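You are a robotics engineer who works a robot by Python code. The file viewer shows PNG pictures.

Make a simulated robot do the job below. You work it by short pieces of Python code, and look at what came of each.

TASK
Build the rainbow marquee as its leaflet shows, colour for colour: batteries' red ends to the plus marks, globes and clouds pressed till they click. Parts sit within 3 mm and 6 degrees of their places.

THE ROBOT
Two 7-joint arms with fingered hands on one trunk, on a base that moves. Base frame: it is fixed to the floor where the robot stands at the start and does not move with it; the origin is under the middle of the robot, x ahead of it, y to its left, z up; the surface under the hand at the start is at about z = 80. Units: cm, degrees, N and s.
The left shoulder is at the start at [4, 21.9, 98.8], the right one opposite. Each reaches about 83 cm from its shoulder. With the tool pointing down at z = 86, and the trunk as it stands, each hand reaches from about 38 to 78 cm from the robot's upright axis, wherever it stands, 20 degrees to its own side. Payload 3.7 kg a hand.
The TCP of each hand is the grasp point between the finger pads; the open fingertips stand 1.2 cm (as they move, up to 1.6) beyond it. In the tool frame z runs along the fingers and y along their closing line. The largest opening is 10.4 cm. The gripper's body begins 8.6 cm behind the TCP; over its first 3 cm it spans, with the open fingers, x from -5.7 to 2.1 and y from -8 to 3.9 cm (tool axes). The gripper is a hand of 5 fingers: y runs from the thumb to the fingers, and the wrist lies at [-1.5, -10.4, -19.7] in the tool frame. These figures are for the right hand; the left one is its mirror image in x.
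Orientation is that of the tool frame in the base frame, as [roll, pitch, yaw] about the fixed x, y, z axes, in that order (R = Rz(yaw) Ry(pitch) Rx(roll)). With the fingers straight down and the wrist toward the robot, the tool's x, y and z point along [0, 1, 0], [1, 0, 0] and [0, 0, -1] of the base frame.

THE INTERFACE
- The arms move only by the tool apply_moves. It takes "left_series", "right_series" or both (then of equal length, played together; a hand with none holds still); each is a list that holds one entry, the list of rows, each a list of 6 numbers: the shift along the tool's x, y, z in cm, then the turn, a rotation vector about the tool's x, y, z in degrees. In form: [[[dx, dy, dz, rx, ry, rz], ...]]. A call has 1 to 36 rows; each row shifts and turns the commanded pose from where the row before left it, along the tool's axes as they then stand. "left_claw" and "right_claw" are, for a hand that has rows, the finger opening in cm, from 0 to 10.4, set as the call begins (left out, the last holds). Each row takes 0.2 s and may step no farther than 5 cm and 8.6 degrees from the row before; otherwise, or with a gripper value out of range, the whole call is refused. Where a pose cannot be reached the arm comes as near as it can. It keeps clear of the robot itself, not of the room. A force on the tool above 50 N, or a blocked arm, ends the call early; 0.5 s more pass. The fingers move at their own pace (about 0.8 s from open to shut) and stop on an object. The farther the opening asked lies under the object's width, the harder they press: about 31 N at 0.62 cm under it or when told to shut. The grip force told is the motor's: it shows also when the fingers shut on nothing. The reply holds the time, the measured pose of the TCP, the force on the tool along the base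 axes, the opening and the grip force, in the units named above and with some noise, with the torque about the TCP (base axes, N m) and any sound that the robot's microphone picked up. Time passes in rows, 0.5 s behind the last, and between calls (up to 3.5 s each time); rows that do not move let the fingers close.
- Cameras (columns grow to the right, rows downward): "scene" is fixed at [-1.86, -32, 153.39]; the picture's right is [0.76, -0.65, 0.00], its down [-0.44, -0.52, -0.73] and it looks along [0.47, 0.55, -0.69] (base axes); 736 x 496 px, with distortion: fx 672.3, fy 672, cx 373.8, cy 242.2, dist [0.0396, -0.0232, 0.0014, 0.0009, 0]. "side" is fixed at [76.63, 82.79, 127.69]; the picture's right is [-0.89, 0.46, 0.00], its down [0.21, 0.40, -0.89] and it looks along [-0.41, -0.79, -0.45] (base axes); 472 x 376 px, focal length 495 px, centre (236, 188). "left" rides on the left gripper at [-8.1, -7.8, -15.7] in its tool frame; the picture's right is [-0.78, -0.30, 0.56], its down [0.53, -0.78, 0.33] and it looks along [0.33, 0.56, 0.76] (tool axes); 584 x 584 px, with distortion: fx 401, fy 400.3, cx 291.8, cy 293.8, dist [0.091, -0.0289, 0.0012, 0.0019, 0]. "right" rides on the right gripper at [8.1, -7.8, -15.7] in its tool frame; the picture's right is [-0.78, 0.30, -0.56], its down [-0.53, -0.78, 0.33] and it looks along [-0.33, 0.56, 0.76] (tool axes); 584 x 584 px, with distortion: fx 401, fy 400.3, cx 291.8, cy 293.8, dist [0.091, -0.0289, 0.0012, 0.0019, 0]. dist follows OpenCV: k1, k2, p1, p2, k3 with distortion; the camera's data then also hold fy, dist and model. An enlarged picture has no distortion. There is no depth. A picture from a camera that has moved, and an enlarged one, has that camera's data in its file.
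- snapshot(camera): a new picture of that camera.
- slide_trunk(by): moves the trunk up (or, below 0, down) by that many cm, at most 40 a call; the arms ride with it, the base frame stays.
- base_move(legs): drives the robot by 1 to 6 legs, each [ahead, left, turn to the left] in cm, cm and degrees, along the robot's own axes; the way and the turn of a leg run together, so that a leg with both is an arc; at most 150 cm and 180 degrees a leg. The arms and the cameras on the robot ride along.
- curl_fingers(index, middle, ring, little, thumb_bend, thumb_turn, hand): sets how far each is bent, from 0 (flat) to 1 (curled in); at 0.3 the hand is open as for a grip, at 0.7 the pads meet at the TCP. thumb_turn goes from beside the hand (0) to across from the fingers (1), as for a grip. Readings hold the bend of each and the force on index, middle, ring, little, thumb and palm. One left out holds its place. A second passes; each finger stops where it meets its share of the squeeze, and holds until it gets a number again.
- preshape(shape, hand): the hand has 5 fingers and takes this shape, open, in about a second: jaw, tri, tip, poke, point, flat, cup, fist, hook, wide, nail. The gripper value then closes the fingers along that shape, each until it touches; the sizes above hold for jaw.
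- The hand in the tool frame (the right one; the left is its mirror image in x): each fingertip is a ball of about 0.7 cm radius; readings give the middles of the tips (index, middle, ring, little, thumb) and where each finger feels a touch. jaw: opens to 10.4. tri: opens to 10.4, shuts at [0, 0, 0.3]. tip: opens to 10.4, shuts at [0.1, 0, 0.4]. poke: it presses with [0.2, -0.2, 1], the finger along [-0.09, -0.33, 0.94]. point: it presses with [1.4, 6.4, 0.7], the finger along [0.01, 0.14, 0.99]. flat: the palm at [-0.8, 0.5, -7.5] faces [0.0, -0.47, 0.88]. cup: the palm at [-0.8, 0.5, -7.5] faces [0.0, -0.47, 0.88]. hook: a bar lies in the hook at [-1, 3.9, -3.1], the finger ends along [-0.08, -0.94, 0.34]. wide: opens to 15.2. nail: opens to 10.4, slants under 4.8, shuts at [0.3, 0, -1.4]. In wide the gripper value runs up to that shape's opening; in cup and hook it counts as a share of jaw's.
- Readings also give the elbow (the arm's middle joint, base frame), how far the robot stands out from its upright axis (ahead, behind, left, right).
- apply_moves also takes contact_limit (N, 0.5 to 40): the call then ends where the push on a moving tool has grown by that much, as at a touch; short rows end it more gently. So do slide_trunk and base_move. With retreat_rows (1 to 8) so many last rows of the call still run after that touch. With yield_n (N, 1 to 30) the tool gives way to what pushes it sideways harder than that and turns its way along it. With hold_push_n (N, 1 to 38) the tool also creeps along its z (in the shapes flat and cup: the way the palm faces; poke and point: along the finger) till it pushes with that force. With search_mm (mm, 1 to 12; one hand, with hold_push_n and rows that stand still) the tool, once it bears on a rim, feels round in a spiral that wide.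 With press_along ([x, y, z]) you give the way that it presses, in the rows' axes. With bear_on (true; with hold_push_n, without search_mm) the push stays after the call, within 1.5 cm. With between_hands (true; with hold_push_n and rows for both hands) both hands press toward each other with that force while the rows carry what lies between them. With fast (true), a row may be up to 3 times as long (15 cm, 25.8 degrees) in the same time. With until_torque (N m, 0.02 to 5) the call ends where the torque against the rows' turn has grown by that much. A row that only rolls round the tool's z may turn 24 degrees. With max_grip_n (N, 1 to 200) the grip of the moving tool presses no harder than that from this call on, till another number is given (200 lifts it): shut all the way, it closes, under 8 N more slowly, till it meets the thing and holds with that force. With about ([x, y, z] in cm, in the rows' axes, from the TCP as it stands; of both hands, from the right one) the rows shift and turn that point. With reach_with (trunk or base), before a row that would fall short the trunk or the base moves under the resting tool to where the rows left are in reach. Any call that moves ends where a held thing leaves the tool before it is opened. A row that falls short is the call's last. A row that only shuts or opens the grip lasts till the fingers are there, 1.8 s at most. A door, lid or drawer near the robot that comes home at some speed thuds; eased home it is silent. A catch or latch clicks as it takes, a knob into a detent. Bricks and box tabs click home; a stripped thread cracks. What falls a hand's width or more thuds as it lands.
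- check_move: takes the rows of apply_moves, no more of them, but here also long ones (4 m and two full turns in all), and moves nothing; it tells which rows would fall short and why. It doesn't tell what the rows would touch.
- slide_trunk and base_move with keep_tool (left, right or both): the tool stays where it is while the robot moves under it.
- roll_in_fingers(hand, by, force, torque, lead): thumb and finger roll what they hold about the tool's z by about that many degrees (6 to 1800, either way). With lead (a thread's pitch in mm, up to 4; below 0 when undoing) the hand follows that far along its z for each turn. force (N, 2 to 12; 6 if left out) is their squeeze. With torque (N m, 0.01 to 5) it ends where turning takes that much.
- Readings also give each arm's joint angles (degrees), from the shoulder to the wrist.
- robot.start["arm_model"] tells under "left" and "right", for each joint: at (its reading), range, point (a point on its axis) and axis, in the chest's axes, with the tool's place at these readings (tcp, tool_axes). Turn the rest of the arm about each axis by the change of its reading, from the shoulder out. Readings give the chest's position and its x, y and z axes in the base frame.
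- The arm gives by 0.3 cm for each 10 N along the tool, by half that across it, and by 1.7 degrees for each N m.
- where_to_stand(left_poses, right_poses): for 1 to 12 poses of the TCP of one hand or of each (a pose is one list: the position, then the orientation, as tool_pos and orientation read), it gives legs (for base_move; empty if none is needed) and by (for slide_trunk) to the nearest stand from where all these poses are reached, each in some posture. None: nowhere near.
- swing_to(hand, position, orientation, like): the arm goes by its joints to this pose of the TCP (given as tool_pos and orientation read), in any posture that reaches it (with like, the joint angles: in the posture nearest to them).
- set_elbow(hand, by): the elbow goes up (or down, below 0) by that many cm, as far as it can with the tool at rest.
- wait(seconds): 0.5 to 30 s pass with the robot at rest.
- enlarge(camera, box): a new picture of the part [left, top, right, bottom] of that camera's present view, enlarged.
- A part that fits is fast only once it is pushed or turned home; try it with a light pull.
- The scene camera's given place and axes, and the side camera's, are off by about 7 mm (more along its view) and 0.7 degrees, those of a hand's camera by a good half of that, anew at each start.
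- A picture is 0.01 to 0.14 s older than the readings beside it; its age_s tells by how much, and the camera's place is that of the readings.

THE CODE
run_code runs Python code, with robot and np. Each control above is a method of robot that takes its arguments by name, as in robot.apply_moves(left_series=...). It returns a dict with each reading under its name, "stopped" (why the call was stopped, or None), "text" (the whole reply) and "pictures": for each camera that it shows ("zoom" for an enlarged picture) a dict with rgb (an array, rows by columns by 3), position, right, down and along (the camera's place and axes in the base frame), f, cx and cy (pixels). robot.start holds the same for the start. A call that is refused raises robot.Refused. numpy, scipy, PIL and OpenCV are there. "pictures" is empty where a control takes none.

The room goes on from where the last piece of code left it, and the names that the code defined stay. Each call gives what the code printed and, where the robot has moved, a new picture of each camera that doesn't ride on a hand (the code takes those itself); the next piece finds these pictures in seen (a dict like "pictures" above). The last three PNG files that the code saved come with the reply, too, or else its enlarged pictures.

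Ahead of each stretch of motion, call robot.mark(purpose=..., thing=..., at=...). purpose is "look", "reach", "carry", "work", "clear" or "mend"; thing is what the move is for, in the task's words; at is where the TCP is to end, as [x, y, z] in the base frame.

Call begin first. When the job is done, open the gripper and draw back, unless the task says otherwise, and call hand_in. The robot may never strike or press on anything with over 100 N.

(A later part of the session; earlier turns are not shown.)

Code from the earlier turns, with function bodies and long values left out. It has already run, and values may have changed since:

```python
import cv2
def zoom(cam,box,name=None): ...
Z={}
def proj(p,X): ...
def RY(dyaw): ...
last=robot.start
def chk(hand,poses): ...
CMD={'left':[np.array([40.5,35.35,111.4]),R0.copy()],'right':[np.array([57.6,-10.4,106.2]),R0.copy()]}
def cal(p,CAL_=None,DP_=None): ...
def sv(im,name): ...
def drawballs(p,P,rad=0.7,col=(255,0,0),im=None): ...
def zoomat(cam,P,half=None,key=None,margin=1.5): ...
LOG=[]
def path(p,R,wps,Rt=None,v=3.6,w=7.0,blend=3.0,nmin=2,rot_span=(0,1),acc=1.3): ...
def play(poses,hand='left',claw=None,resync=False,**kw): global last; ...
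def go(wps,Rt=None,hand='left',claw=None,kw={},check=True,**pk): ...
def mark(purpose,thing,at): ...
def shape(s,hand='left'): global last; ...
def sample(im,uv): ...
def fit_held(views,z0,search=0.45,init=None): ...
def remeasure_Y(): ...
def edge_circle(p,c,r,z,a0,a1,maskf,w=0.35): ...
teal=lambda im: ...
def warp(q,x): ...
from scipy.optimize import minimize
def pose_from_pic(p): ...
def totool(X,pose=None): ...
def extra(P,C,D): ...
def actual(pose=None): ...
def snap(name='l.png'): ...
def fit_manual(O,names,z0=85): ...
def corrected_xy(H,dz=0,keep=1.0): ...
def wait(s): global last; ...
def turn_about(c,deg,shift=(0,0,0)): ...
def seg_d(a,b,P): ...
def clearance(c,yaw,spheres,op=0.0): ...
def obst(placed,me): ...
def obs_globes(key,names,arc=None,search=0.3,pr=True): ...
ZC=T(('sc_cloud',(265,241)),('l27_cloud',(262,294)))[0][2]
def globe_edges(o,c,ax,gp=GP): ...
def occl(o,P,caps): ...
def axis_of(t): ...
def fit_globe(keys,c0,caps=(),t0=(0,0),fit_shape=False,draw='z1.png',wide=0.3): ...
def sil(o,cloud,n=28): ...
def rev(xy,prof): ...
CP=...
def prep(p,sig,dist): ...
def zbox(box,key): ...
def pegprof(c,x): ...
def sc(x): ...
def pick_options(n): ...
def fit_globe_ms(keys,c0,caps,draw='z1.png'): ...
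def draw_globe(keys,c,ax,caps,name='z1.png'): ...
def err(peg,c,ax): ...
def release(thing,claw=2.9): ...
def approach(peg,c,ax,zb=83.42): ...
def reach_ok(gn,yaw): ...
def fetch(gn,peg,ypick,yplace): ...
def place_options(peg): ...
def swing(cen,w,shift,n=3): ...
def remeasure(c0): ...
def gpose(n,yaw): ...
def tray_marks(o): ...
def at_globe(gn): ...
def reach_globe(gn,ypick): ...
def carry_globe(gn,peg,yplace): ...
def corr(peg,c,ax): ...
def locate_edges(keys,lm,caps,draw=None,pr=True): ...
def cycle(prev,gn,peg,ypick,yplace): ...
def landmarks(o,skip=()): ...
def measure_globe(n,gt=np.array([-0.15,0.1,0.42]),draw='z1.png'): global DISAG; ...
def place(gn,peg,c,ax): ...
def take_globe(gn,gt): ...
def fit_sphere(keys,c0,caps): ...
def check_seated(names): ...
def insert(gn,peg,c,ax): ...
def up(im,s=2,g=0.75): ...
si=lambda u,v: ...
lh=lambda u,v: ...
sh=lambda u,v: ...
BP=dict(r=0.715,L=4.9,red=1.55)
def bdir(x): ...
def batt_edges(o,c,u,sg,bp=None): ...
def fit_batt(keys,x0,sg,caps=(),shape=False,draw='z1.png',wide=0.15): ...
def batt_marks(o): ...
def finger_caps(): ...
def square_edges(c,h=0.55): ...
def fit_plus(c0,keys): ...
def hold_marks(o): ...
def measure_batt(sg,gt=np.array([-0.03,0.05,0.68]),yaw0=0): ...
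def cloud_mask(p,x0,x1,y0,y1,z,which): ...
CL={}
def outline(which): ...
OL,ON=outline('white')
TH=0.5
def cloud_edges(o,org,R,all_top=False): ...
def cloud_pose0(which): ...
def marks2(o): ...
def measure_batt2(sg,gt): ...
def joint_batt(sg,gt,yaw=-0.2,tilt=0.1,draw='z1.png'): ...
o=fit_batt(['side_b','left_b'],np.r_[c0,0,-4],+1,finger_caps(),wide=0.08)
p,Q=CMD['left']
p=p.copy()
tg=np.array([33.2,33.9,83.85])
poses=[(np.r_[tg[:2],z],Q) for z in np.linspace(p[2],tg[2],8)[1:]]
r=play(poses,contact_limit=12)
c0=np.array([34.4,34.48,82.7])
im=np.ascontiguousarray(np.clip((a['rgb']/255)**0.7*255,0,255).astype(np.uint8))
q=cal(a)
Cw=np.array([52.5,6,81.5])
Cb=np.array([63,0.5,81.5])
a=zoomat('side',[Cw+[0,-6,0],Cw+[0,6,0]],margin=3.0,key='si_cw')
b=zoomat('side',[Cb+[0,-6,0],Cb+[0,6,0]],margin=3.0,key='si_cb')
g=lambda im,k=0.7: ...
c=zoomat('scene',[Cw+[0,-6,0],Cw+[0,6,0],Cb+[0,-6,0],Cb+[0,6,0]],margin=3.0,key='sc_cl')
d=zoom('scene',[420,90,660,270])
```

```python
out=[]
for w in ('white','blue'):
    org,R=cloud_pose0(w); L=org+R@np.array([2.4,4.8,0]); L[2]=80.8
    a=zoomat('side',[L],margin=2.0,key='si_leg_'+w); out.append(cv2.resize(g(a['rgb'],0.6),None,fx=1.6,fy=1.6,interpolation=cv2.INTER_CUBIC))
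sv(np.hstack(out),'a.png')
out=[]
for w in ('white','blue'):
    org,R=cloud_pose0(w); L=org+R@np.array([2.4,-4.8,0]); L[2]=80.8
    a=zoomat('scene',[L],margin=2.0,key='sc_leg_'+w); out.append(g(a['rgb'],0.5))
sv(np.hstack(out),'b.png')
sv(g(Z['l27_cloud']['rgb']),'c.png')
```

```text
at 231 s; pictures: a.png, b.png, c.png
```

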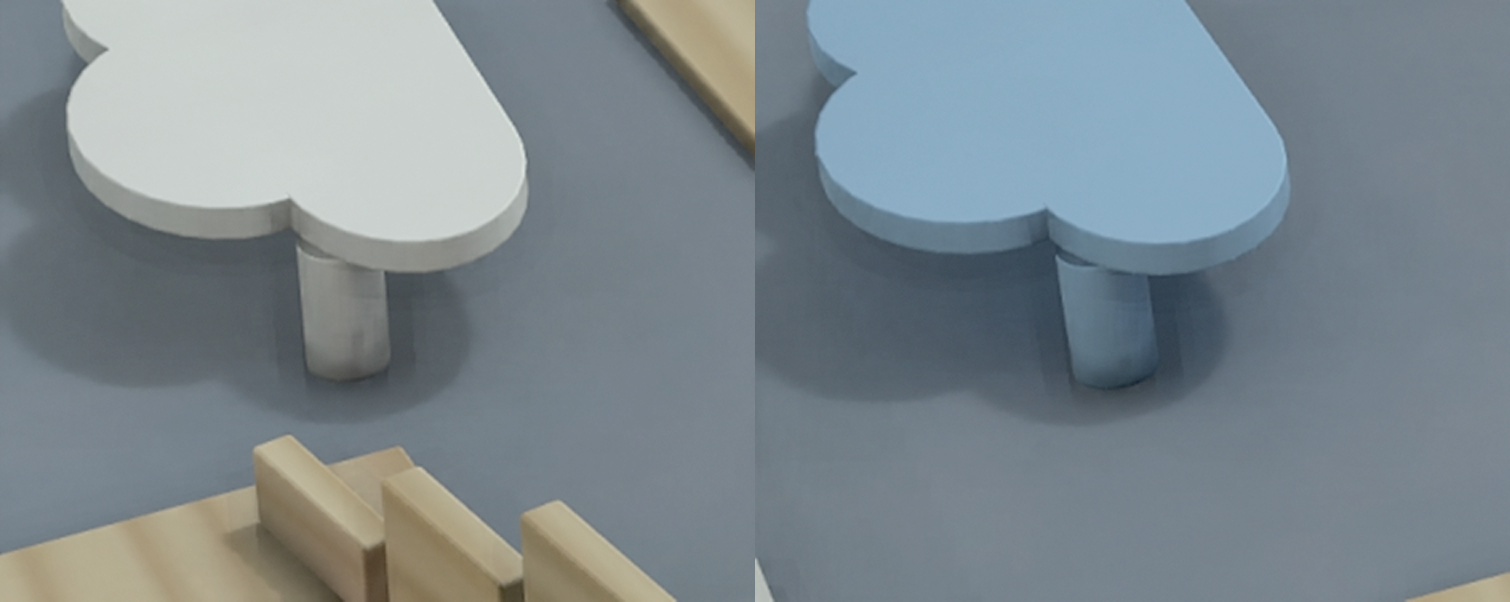

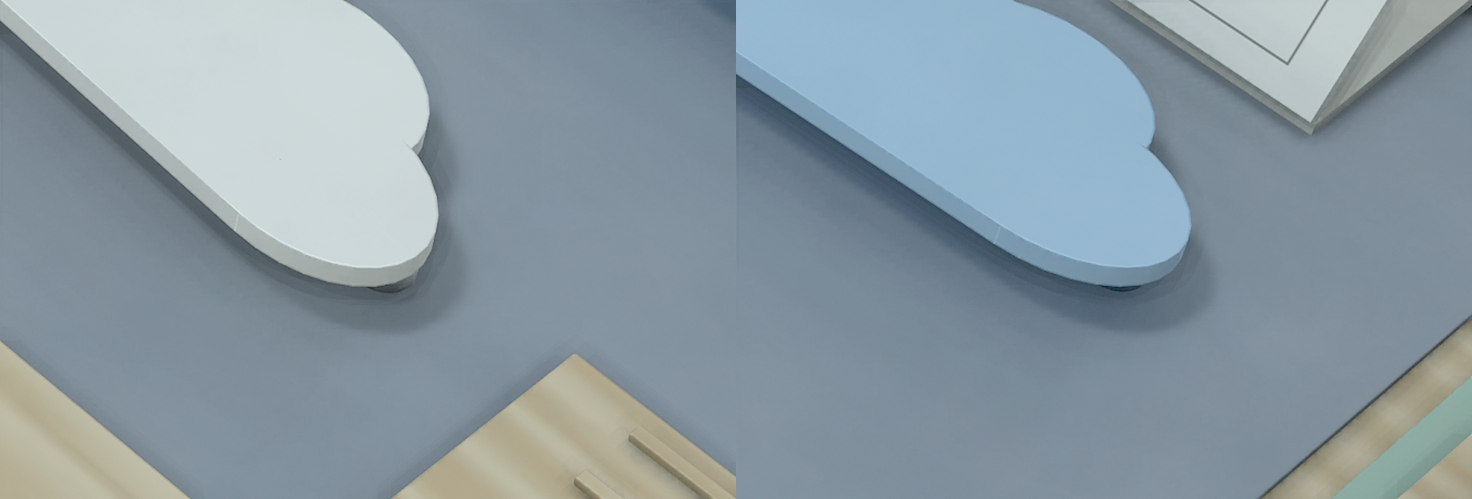

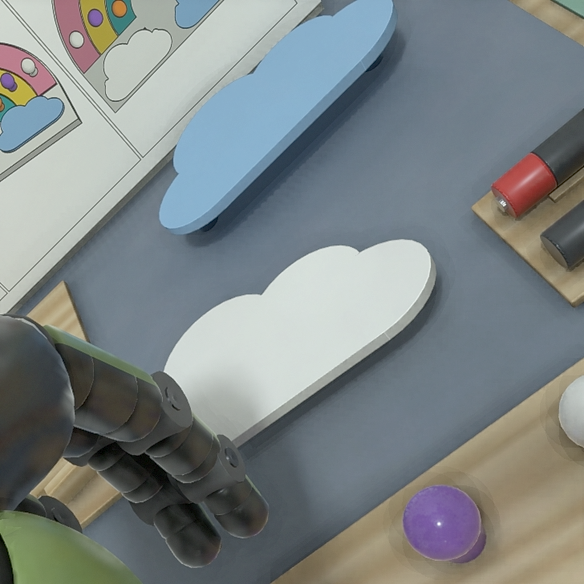

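```python
def leg_edges(o,c,r,z0,z1,n=14,ax=np.array([0,0,1.])):
    """c: centre of the leg's foot; returns silhouette + front foot arc"""
    d=o-c; d=d-ax*(d@ax); d/=np.linalg.norm(d); s=np.cross(ax,d); P=[];N=[]
    for sg in (-1,1):
        for z in np.linspace(z0,z1,n): P.append(c+sg*r*s+ax*z); N.append(sg*s)
    for t in np.linspace(-1.3,1.3,n):
        p=c+r*(np.cos(t)*d+np.sin(t)*s); tg=-np.sin(t)*d+np.cos(t)*s; nn=np.cross(tg,p-o); nn/=np.linalg.norm(nn); P.append(p); N.append(nn)
    return np.array(P),np.array(N)
outs=[]
for w in ('white','blue'):
    org,R=cloud_pose0(w); q=cal(Z['si_leg_'+w]); im=prep(q,0.02,np.linalg.norm(org-q['position']))
    def sc(x,dr=0.04):
        c=org+R@np.array([x[0],x[1],0]); c[2]=80.0
        P,N=leg_edges(q['position'],c,x[2],0.1,1.5)
        gg=np.linalg.norm(sample(im,proj(q,P+N*dr))-sample(im,proj(q,P-N*dr)),axis=1); return -np.sqrt(gg).mean()
    best=min(((sc([a,b,r_]),(a,b,r_)) for a in np.arange(2,3,0.04) for b in np.arange(4.3,5.3,0.05) for r_ in (0.5,0.55,0.6,0.65)))
    s=minimize(sc,best[1],method='Nelder-Mead'); print(w,s.x,s.fun)
    c=org+R@np.array([s.x[0],s.x[1],0]); c[2]=80.0
    a=np.ascontiguousarray(g(q['rgb'],0.6))
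    for uv in proj(q,leg_edges(q['position'],c,s.x[2],0.1,1.5)[0]): cv2.circle(a,tuple(np.round(uv*16).astype(int).tolist()),8,(255,0,0),-1,cv2.LINE_AA,4)
    for uv in proj(q,cloud_edges(q['position'],org,R)[0]): cv2.circle(a,tuple(np.round(uv*16).astype(int).tolist()),8,(0,255,0),-1,cv2.LINE_AA,4)
    for uv in proj(q,cloud_edges(q['position'],org,R)[3]): cv2.circle(a,tuple(np.round(uv*16).astype(int).tolist()),8,(0,160,0),-1,cv2.LINE_AA,4)
    q2=cal(Z['sc_leg_'+w]); b=np.ascontiguousarray(g(q2['rgb'],0.5)); c=org+R@np.array([s.x[0],s.x[1]-9.6,0]); c[2]=80.0
    for uv in proj(q2,leg_edges(q2['position'],c,s.x[2],0.1,1.5)[0]): cv2.circle(b,tuple(np.round(uv*16).astype(int).tolist()),8,(255,0,0),-1,cv2.LINE_AA,4)
    for uv in proj(q2,cloud_edges(q2['position'],org,R)[0]): cv2.circle(b,tuple(np.round(uv*16).astype(int).tolist()),8,(0,255,0),-1,cv2.LINE_AA,4)
    outs.append(np.hstack([cv2.resize(a,None,fx=600/a.shape[0],fy=600/a.shape[0],interpolation=cv2.INTER_CUBIC),cv2.resize(b[100:400,200:560],(720,600),interpolation=cv2.INTER_CUBIC)]))
sv(outs[0],'a.png'); sv(outs[1],'b.png')
print(len(OL), OL[::6].round(2).tolist())
```

```text
white [2.83 4.58 0.58] -5.345576567082166
blue [2.83 4.56 0.58] -4.716902542531649
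144 [[5.72, 2.2], [5.26, 3.38], [4.1, 4.26], [3.29, 4.76], [2.51, 5.9], [1.27, 6.1], [0.29, 5.15], [-0.01, 3.91], [-0.03, 2.7], [-0.03, 1.5], [-0.03, 0.3], [-0.03, -0.9], [-0.03, -2.11], [-0.03, -3.31], [0.06, -4.52], [0.59, -5.58], [1.62, -6.18], [2.81, -5.63], [3.38, -4.44], [4.49, -3.73], [4.94, -2.48], [4.83, -1.27], [5.29, -0.13], [5.74, 1.11]]
at 231 s; pictures: a.png, b.png
```

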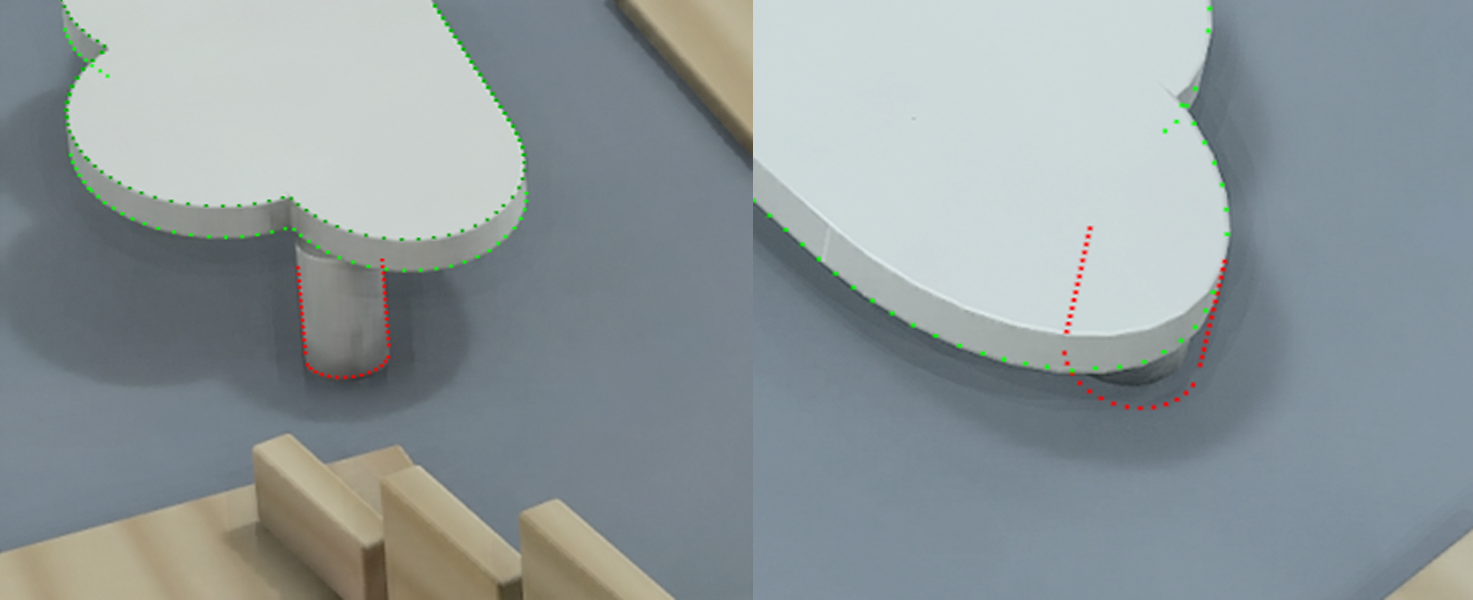

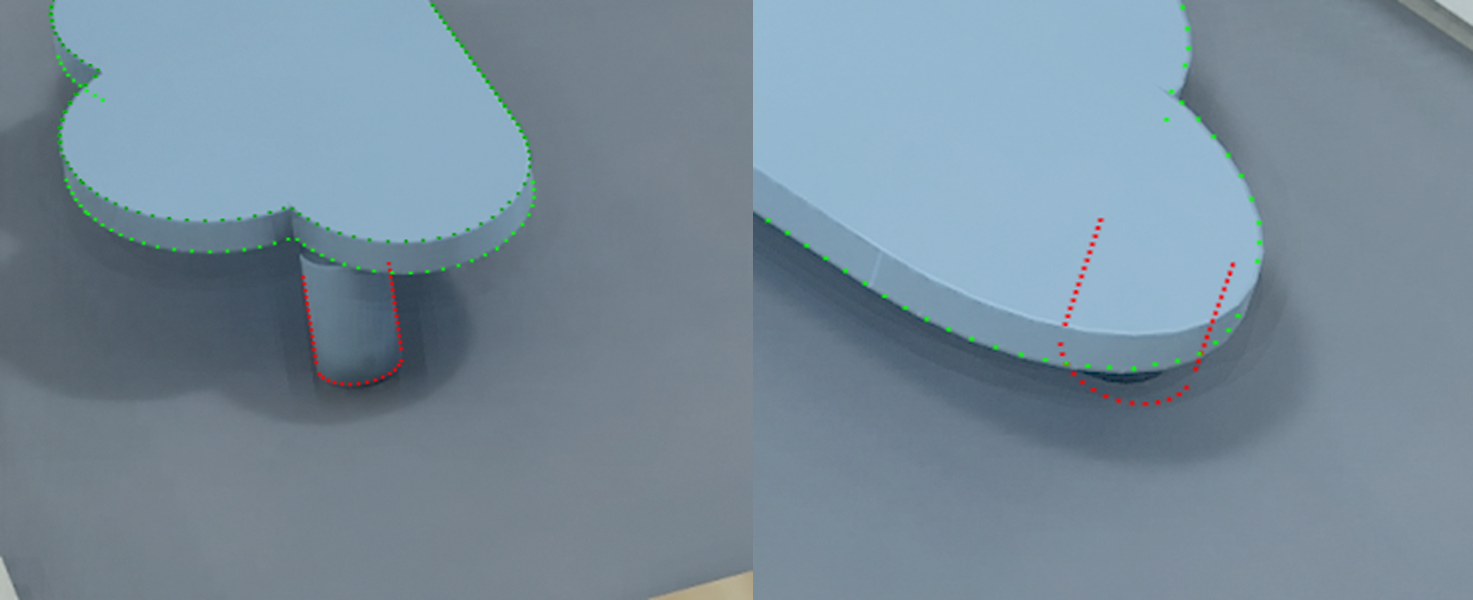

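```python
D={}
for w in ('white','blue'):
    org,R=cloud_pose0(w)
    for k,sg in (('si_leg_',1),('sc_leg_',-1)):
        q=cal(Z[k+w]); D[w,sg]=(q,prep(q,0.015,np.linalg.norm(org-q['position'])),org,R)
from matplotlib.path import Path as MP
def hidden_by_plate(o,P,org,R,m=0.06):
    # does the ray from P to the camera cross the plate?
    res=np.zeros(len(P),bool); path_=MP(OL+ON*m)
    ol=(o-org)@R; Pl=(P-org)@R
    for zz in (-TH,-TH/2,0):
        t=(zz-Pl[:,2])/(ol[2]-Pl[:,2]); X=Pl+(ol-Pl)*t[:,None]; res|=path_.contains_points(X[:,:2])&(t>0)
    return res
def legsc(x,dr=0.035,ret=False,half=4.8):
    t=0; outs=[]
    for (w,sg),(q,im,org,R) in D.items():
        c=org+R@np.array([x[0],x[1]+sg*half,0]); c[2]=x[3]
        P,N=leg_edges(q['position'],c,x[2],0.05,1.4,n=24)
        ok=~hidden_by_plate(q['position'],P,org,R,0.03)
        gg=np.linalg.norm(sample(im,proj(q,P+N*dr))-sample(im,proj(q,P-N*dr)),axis=1)
        if sg>0: t+=np.sqrt(gg[ok]).sum()/len(gg)
        else:
            out_in=(sample(im,proj(q,P+N*dr))-sample(im,proj(q,P-N*dr))).mean(1); t+=2*(np.sqrt(np.maximum(out_in[ok],0))-1.5).sum()/len(gg)
        if ret:
            a=np.ascontiguousarray(g(q['rgb'],0.55))
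            for uv in proj(q,P[ok]): cv2.circle(a,tuple(np.round(uv*16).astype(int).tolist()),6,(255,0,0),-1,cv2.LINE_AA,4)
            cu=proj(q,c+[0,0,0.4])[0]; hw=int(1.6*q['f']/np.linalg.norm(c-q['position']))
            outs.append(cv2.resize(cv2.getRectSubPix(a,(2*hw,2*hw),tuple(float(v) for v in cu)),(380,380),interpolation=cv2.INTER_CUBIC))
    return np.hstack(outs) if ret else -t
cand=sorted((legsc([a,b,0.58,z]),(a,b,0.58,z)) for a in np.arange(2.7,3.05,0.04) for b in np.arange(-0.2,0.2,0.05) for z in np.arange(79.95,80.3,0.04))[:4]
for c_ in cand:
    s=minimize(legsc,c_[1],method='Nelder-Mead',options=dict(initial_simplex=np.array(c_[1])+np.vstack([np.zeros(4),np.eye(4)*0.03]))); print(s.x.round(3),s.fun)
sv(legsc(s.x,ret=True),'a.png')
# area centroid of the outline
x_,y_=OL[:,0],OL[:,1]; cr=x_*np.roll(y_,-1)-np.roll(x_,-1)*y_; A=cr.sum()/2; print('area',A,'centroid',((x_+np.roll(x_,-1))*cr).sum()/6/A,((y_+np.roll(y_,-1))*cr).sum()/6/A, 'bbox',OL.min(0),OL.max(0))
```

```text
Traceback (most recent call last):
  File "code122", line 7, in <module>
    from matplotlib.path import Path as MP
ModuleNotFoundError: No module named 'matplotlib'
at 231 s; pictures: none, as the robot has not moved
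```

```python
from scipy.ndimage import distance_transform_edt, map_coordinates
_S=50; _m=np.zeros((1000,1000),np.uint8); cv2.fillPoly(_m,[np.round((OL[:,::-1]+10)*_S*16).astype(np.int32)],1,shift=4)
SDF=(distance_transform_edt(1-_m)-distance_transform_edt(_m))/_S
def sdf_cloud(X): return map_coordinates(SDF,[(X[:,0]+10)*_S,(X[:,1]+10)*_S],order=1,mode='nearest')
print(sdf_cloud(np.array([[2.8,0],[0,0],[-1,0],[2.8,4.8],[2.8,-4.8]])))
def hidden_by_plate(o,P,org,R,m=0.06):
    res=np.zeros(len(P),bool); ol=(o-org)@R; Pl=(P-org)@R
    for zz in (-TH,-TH/2,0):
        t=(zz-Pl[:,2])/(ol[2]-Pl[:,2]); X=Pl+(ol-Pl)*t[:,None]; res|=(sdf_cloud(X)<m)&(t>0)
    return res
def legsc(x,dr=0.035,ret=False,half=4.8):
    t=0; outs=[]
    for (w,sg),(q,im,org,R) in D.items():
        c=org+R@np.array([x[0],x[1]+sg*half,0]); c[2]=x[3]
        P,N=leg_edges(q['position'],c,x[2],0.05,1.4,n=24)
        ok=~hidden_by_plate(q['position'],P,org,R,0.03)
        df=sample(im,proj(q,P+N*dr))-sample(im,proj(q,P-N*dr)); gg=np.linalg.norm(df,axis=1)
        if sg>0: t+=np.sqrt(gg[ok]).sum()/len(gg)
        else: t+=2*(np.sqrt(gg[ok])-1.8).sum()/len(gg)
        if ret:
            a=np.ascontiguousarray(g(q['rgb'],0.55))
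            for uv in proj(q,P[ok]): cv2.circle(a,tuple(np.round(uv*16).astype(int).tolist()),6,(255,0,0),-1,cv2.LINE_AA,4)
            cu=proj(q,c+[0,0,0.4])[0]; hw=int(1.6*q['f']/np.linalg.norm(c-q['position']))
            outs.append(cv2.resize(cv2.getRectSubPix(a,(2*hw,2*hw),tuple(float(v) for v in cu)),(380,380),interpolation=cv2.INTER_CUBIC))
    return np.hstack(outs) if ret else -t
cand=sorted((legsc([a,b,0.58,z]),(a,b,0.58,z)) for a in np.arange(2.7,3.05,0.04) for b in np.arange(-0.2,0.2,0.05) for z in np.arange(79.95,80.3,0.04))[:4]
for c_ in cand[::-1]:
    s=minimize(legsc,c_[1],method='Nelder-Mead',options=dict(initial_simplex=np.array(c_[1])+np.vstack([np.zeros(4),np.eye(4)*0.03]))); print(s.x.round(3).tolist(),s.fun)
sv(legsc(s.x,ret=True),'a.png')
x_,y_=OL[:,0],OL[:,1]; cr=x_*np.roll(y_,-1)-np.roll(x_,-1)*y_; A=cr.sum()/2; print('area',A,'centroid',((x_+np.roll(x_,-1))*cr).sum()/6/A,((y_+np.roll(y_,-1))*cr).sum()/6/A, 'bbox',OL.min(0),OL.max(0))
```

```text
[-2.1  -0.04  0.98 -0.46 -0.46]
[2.839, -0.198, 0.585, 80.179] -13.559213958314373
[2.84, -0.199, 0.587, 80.292] -14.386753095072216
[2.835, -0.203, 0.587, 80.299] -14.379453661383458
[2.84, -0.196, 0.589, 80.305] -14.37757514504607
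area 53.70676075405103 centroid 2.4193160558022115 0.09958379271231736 bbox [-0.04 -6.18] [5.76 6.18]
at 231 s; pictures: a.png
```

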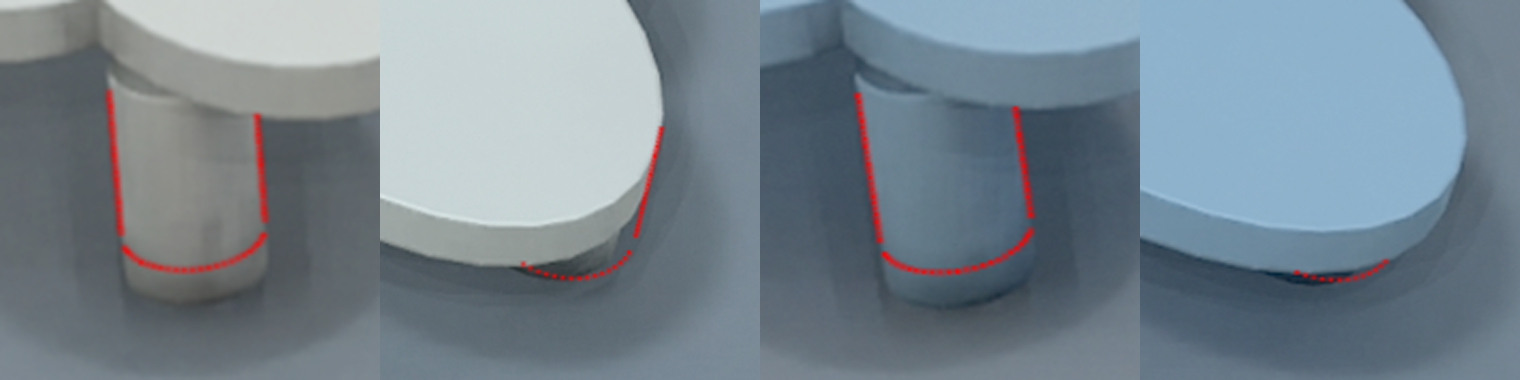

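```python
def legsc2(x): return legsc([x[0],x[1],0.585,x[2]])+0.0
for z in (80.05,80.1,80.15):
    print(z,[round(legsc([2.87,b,0.585,z]),2) for b in (-0.1,-0.05,0,0.05,0.1)],[round(legsc([a,0,0.585,z]),2) for a in (2.82,2.85,2.88,2.91,2.94)])
sv(legsc([2.88,0,0.585,80.12],ret=True),'a.png')
import re,json
def rd(t,k):
    for l in t.split('\n'):
        if l.startswith(k+':'): return l[len(k)+1:].strip()
seenw=set()
for c,t in LOG:
    if rd(t,'left_shape')=='tri':
        w=round(float(rd(t,'left_width'))*3)/3
        if w not in seenw:
            seenw.add(w); print(c,rd(t,'left_width'),rd(t,'left_grip_force'),rd(t,'left_fingertips'))
# ball-centre contour on the bumpy side
ys=np.arange(-3.2,3.6,0.2); xs=np.arange(4,7,0.01)
print([(round(y,1),round(xs[np.argmax(sdf_cloud(np.c_[xs,np.full(len(xs),y)])>0.7)]-0.7,2)) for y in ys])
```

```text
80.05 [np.float64(-10.46), np.float64(-12.42), np.float64(-12.38), np.float64(-10.23), np.float64(-9.2)] [np.float64(-6.71), np.float64(-10.55), np.float64(-12.65), np.float64(-10.79), np.float64(-7.0)]
80.1 [np.float64(-12.36), np.float64(-13.06), np.float64(-11.19), np.float64(-11.12), np.float64(-9.85)] [np.float64(-6.78), np.float64(-9.39), np.float64(-11.76), np.float64(-10.94), np.float64(-7.31)]
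80.15 [np.float64(-11.93), np.float64(-11.93), np.float64(-12.43), np.float64(-10.9), np.float64(-8.8)] [np.float64(-6.5), np.float64(-10.54), np.float64(-12.79), np.float64(-11.46), np.float64(-7.14)]
1 5.14 0.0 [[-0.9, 3.29, 0.37], [0.9, 3.29, 0.47], [2.49, -0.67, -5.44], [3.64, -0.78, -6.24], [-0.01, -3.39, 0.31]]
3 2.98 12.1 [[-0.84, 2.1, 0.44], [0.93, 1.88, 0.4], [2.47, -0.72, -5.69], [3.62, -0.72, -6.27], [-0.09, -2.38, 0.36]]
4 2.69 12.6 [[-0.91, 1.91, 0.4], [0.74, 1.89, 0.41], [2.55, -0.44, -6.49], [3.8, -0.64, -7.03], [-0.09, -2.38, 0.36]]
6 4.74 0.1 [[-0.89, 3.15, 0.42], [0.94, 3.09, 0.43], [2.54, -0.53, -5.59], [3.66, -0.81, -6.29], [-0.05, -3.3, 0.27]]
26 4.28 0.0 [[-0.85, 2.9, 0.49], [0.89, 2.97, 0.37], [2.54, -0.56, -6.01], [3.7, -0.66, -6.52], [-0.02, -3.13, 0.26]]
29 1.29 5.4 [[-0.92, 1.34, 0.3], [0.92, 1.2, 0.45], [2.52, -0.75, -5.64], [3.69, -0.88, -6.22], [0.0, -1.63, 0.29]]
30 1.02 15.4 [[-0.74, 1.42, 0.4], [0.95, 0.93, 0.25], [2.67, -0.47, -6.46], [3.69, -0.65, -7.02], [0.05, -1.4, 0.32]]
49 0.39 4.6 [[-0.72, 0.51, 0.3], [0.83, 1.0, 0.38], [2.55, -0.58, -6.38], [3.61, -0.4, -7.0], [0.01, -0.62, 0.18]]
50 0.75 4.6 [[-0.78, 0.48, 0.17], [0.93, 1.05, 0.24], [2.46, -0.64, -6.02], [3.7, -0.77, -6.6], [-0.01, -0.84, 0.16]]
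51 0.0 14.3 [[-0.9, 0.39, 0.46], [0.93, 0.36, 0.5], [2.53, -0.8, -5.61], [3.66, -0.8, -6.23], [-0.02, -0.57, 0.39]]
89 3.18 0.1 [[-0.79, 2.37, 0.27], [0.88, 2.28, 0.24], [2.41, -0.64, -5.91], [3.71, -0.71, -6.62], [0.11, -2.29, 0.3]]
[(np.float64(-3.2), np.float64(4.81)), (np.float64(-3.0), np.float64(4.86)), (np.float64(-2.8), np.float64(4.9)), (np.float64(-2.6), np.float64(4.94)), (np.float64(-2.4), np.float64(4.96)), (np.float64(-2.2), np.float64(4.97)), (np.float64(-2.0), np.float64(4.97)), (np.float64(-1.8), np.float64(4.96)), (np.float64(-1.6), np.float64(4.93)), (np.float64(-1.4), np.float64(4.89)), (np.float64(-1.2), np.float64(4.85)), (np.float64(-1.0), np.float64(4.8)), (np.float64(-0.8), np.float64(4.99)), (np.float64(-0.6), np.float64(5.15)), (np.float64(-0.4), np.float64(5.27)), (np.float64(-0.2), np.float64(5.37)), (np.float64(0.0), np.float64(5.47)), (np.float64(0.2), np.float64(5.55)), (np.float64(0.4), np.float64(5.61)), (np.float64(0.6), np.float64(5.67)), (np.float64(0.8), np.float64(5.71)), (np.float64(1.0), np.float64(5.74)), (np.float64(1.2), np.float64(5.76)), (np.float64(1.4), np.float64(5.77)), (np.float64(1.6), np.float64(5.77)), (np.float64(1.8), np.float64(5.77)), (np.float64(2.0), np.float64(5.77)), (np.float64(2.2), np.float64(5.74)), (np.float64(2.4), np.float64(5.71)), (np.float64(2.6), np.float64(5.66)), (np.float64(2.8), np.float64(5.6)), (np.float64(3.0), np.float64(5.53)), (np.float64(3.2), np.float64(5.46)), (np.float64(3.4), np.float64(5.37))]
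at 231 s; pictures: a.png
```

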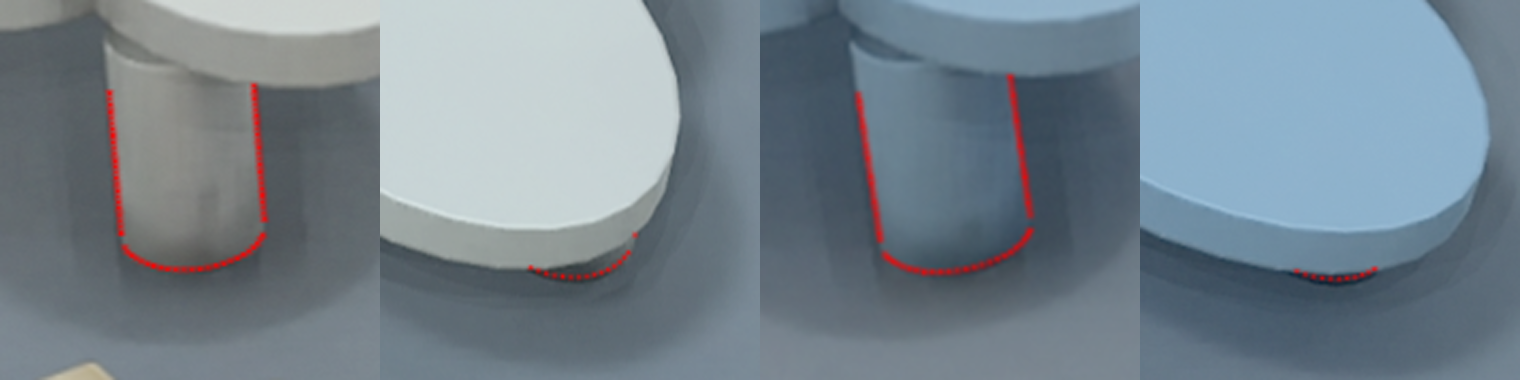

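```python
LEG=np.array([2.88,4.8]); LEGL=82.58-80.1
org,Rc=cloud_pose0('white'); Qw=RY(CL['white'][1])
print(np.round(Qw,2))
GW=org+Rc@np.array([2.86+0.1,1.1,0]); GW[2]=82.7
hov=GW+[0,0,2.4]-np.array([0.15,0.1,0.15]); print(GW,hov)
p0=CMD['left'][0].copy()
wps=[np.r_[p0[:2],89.5],np.r_[hov[:2],89.0],hov]
poses=path(*CMD['left'],wps,Qw,v=3.4,blend=[3.0,3.0],rot_span=(0.1,0.9))
c=chk('left',poses); print(len(poses),c['text'][:300]); print(np.round([p for p,_ in poses],1))
```

```text
[[ 0.07  1.    0.  ]
 [ 1.   -0.07 -0.  ]
 [ 0.    0.   -1.  ]]
[52.91  6.91 82.7 ] [52.76  6.81 84.95]
18 every row is in reach
left fingertips at the last pose, as now bent (base frame): [[54.3, 6.7, 84.6], [52.4, 7.7, 89.7], [52.3, 9.4, 90.6], [52.2, 10.5, 91.2], [51.2, 6.9, 84.7]]
[[33.2 33.9 84.5]
 [33.2 33.9 86.2]
 [33.6 33.3 88.7]
 [35.  31.4 89.5]
 [36.6 29.2 89.4]
 [38.1 27.1 89.4]
 [39.6 25.  89.3]
 [41.1 22.9 89.3]
 [42.7 20.8 89.3]
 [44.2 18.7 89.2]
 [45.7 16.5 89.2]
 [47.3 14.4 89.1]
 [48.8 12.3 89.1]
 [50.3 10.2 89.1]
 [51.8  8.1 88.8]
 [52.7  6.9 86.9]
 [52.8  6.8 85.4]
 [52.8  6.8 85. ]]
at 231 s; pictures: scene, side
```

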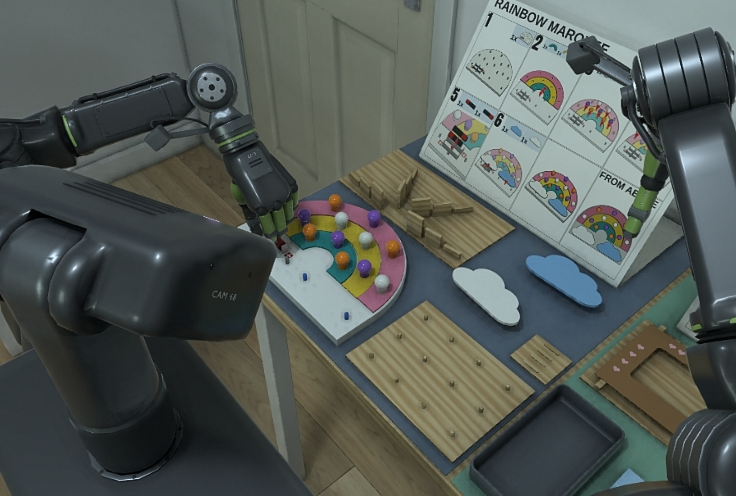

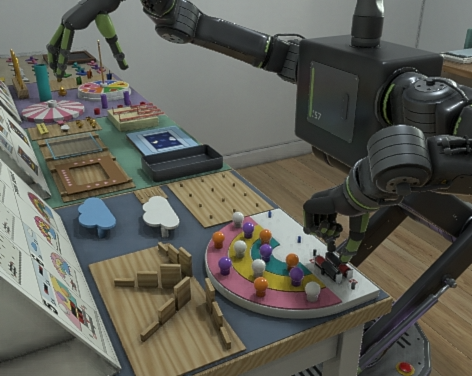

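```python
orgb,Rb=cloud_pose0('blue'); Qbl=RY(CL['blue'][1]); GB=orgb+Rb@np.array([2.6,-1.2,0]); GB[2]=82.7
seq=[(np.r_[p0[:2],89.5],CMD['left'][1]),(np.r_[hov[:2],89.0],Qw),(GW,Qw),(GW+[0,0,6],Qw),(np.array([34.5,35.6,89.]),RY(0)),(np.array([34.5,35.6,84.]),RY(0)),(np.array([34.5,35.6,89.]),RY(0)),
     (GB+[-5,4,6],Qbl),(GB+[0,0,3],Qbl),(GB,Qbl),(GB+[0,0,3],Qbl),(GB+[-5,4,6],Qbl),(np.array([34.1,19.3,89.]),RY(0)),(np.array([34.1,19.3,84.]),RY(0))]
c=chk('left',seq); print(c['text'][:1200])
```

```text
left hand would fall short: row 13, 14 (row 13: joint 4 at its end (1 is at the shoulder); short by 1.2 cm and 0.0 degrees; the last pose is in reach with the trunk moved by -10.0 cm; with reach_with the robot looks for a place from which the rows are in reach)
left fingertips at the last pose, as now bent (base frame): [[35.6, 19.3, 83.7], [33.7, 20.1, 88.8], [33.4, 21.8, 89.7], [33.3, 22.9, 90.3], [32.5, 19.3, 83.8]]
at 231 s; pictures: scene, side
```

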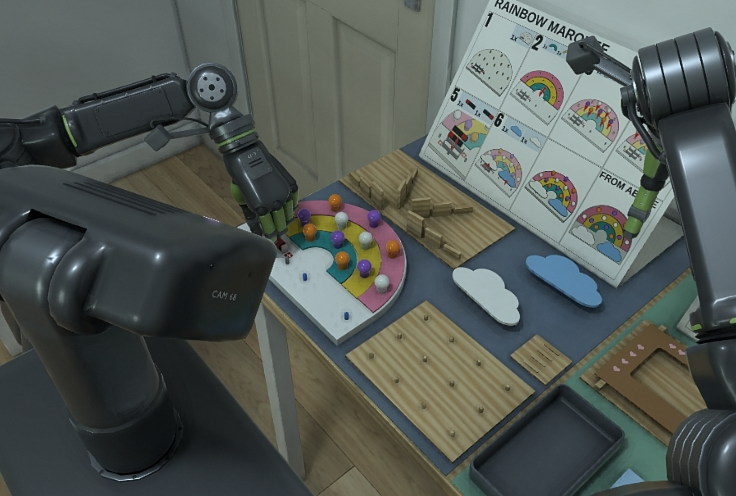

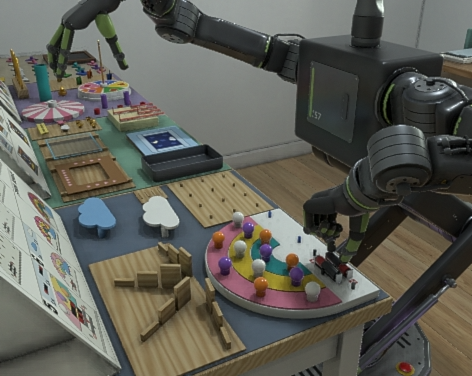

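```python
mark('reach','white cloud',GW)
r=play(poses)
shape('tri')
snap('a.png')
def cloud_marks(o,names=('white','blue')):
    L=[]
    for w in names:
        P,N,f,_=cloud_edges(o,*cloud_pose0(w)); L.append((w,P,N))
    return L
zbox([200,150,584,534],'lw'); locate_edges(['lw'],cloud_marks,finger_caps(),draw='z2.png')
p,R=actual(); print('actual',p,'local',(p-org)@Rc)
```

```text
t 236.2 stop None | cmd [52.76  6.81 84.95] meas [52.86, 7.13, 85.18] [-179.6, 0.1, 85.6] F [0.5, 0.2, 0.4] w 1.58 grip 0.1
    ["left joints allow a turn about the tool's z of: [150.0, -130.0]"]
t 237.1 stop None | cmd [52.76  6.81 84.95] meas [52.81, 7.09, 85.17] [-179.6, 0.0, 85.6] F [0.0, 0.1, 1.3] w 9.3 grip 0.0
[[-0.82, 5.83, 0.28], [1.02, 5.5, 0.25], [2.44, -0.75, -5.61], [3.68, -0.73, -6.21], [0.0, -5.78, 0.11]]
pose 114 cam-cmd [0.13 0.22 0.28] [ 0.02  0.36 -0.18]
located [-0.04  0.01 -0.03] score 6.62 n 199 actual-cmd [0.09 0.23 0.25]
actual [52.86  7.04 85.2 ] local [2.89 1.23 2.62]
at 237 s; pictures: scene, side, a.png, z2.png
```

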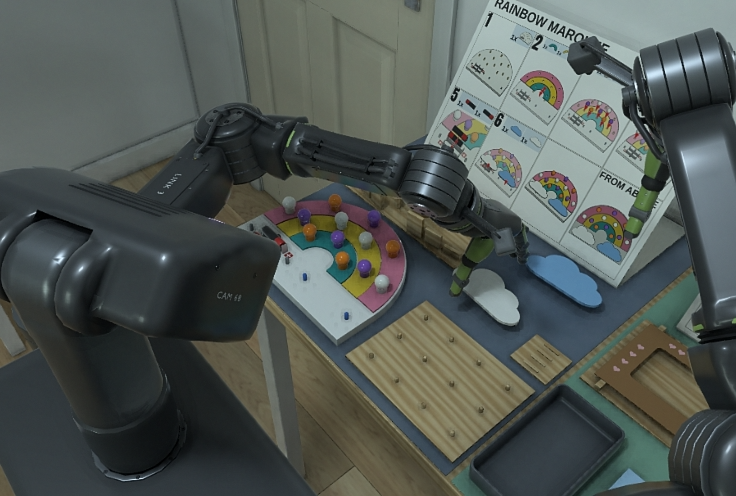

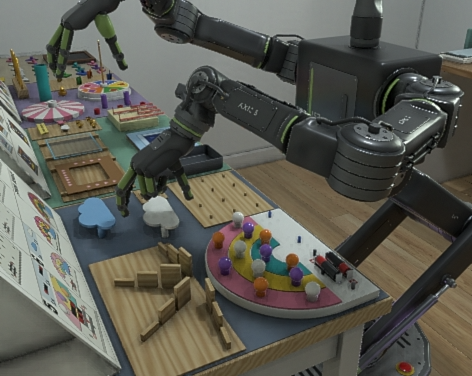

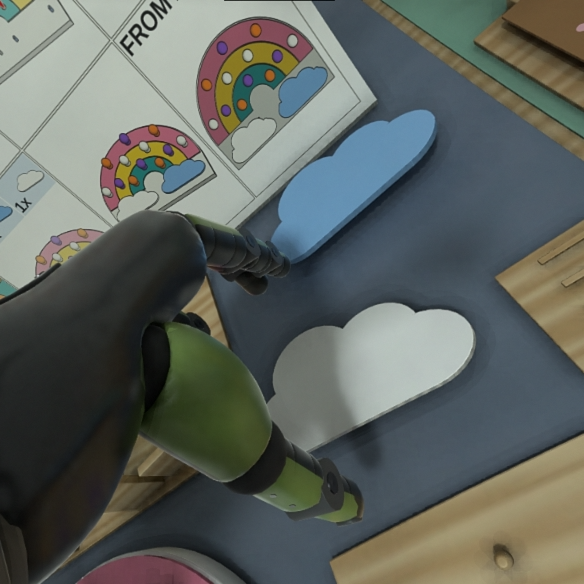

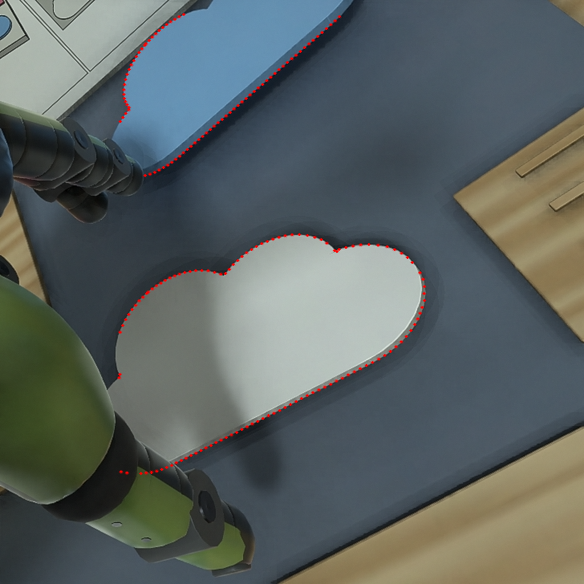

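```python
p,R=actual(); want=org+Rc@np.array([2.97,1.15,0]); want[2]=82.7
tg=CMD['left'][0]+(want-p); print(tg)
mark('reach','white cloud',tg)
r=go([tg],claw=6.7,kw=dict(contact_limit=2.5),v=0.7)
snap(None); zbox([200,150,584,534],'lw'); locate_edges(['lw'],cloud_marks,finger_caps(),draw='z2.png')
p,R=actual(); F=np.array(last['left_fingertips']); print('actual',p,'local',(p-org)@Rc); print(((p+F[[0,1,4]]@R.T)-org)@Rc)
a=zoomat('side',[p+[-5,0,-2],p+[7,0,6]],margin=2.0,key='si_grip'); im=drawballs(a,p+F[[0,1,4]]@R.T)
for c1,c2,rr in finger_caps(): im=drawballs(a,[c2],rr,(0,255,255),im)
sv(cv2.resize(g(im),None,fx=2,fy=2,interpolation=cv2.INTER_CUBIC),'a.png')
```

```text
[52.83  6.73 82.45]
t 239.1 stop None | cmd [52.83  6.73 82.45] meas [52.76, 6.83, 82.59] [-179.6, 0.0, 85.6] F [0.1, 0.1, -0.7] w 6.57 grip 0.0
    ["left joints allow a turn about the tool's z of: [150.0, -140.0]"]
pose 115 cam-cmd [-0.1   0.16  0.12] [-0.05  0.43 -0.14]
located [ 0.14 -0.04  0.01] score 6.6 n 142 actual-cmd [0.04 0.13 0.13]
actual [52.87  6.86 82.58] local [ 2.92  1.04 -0.  ]
[[ 7.    0.14 -0.43]
 [ 7.01  1.95 -0.38]
 [-1.2   1.05 -0.23]]
at 239 s; pictures: scene, side, z2.png, a.png
```

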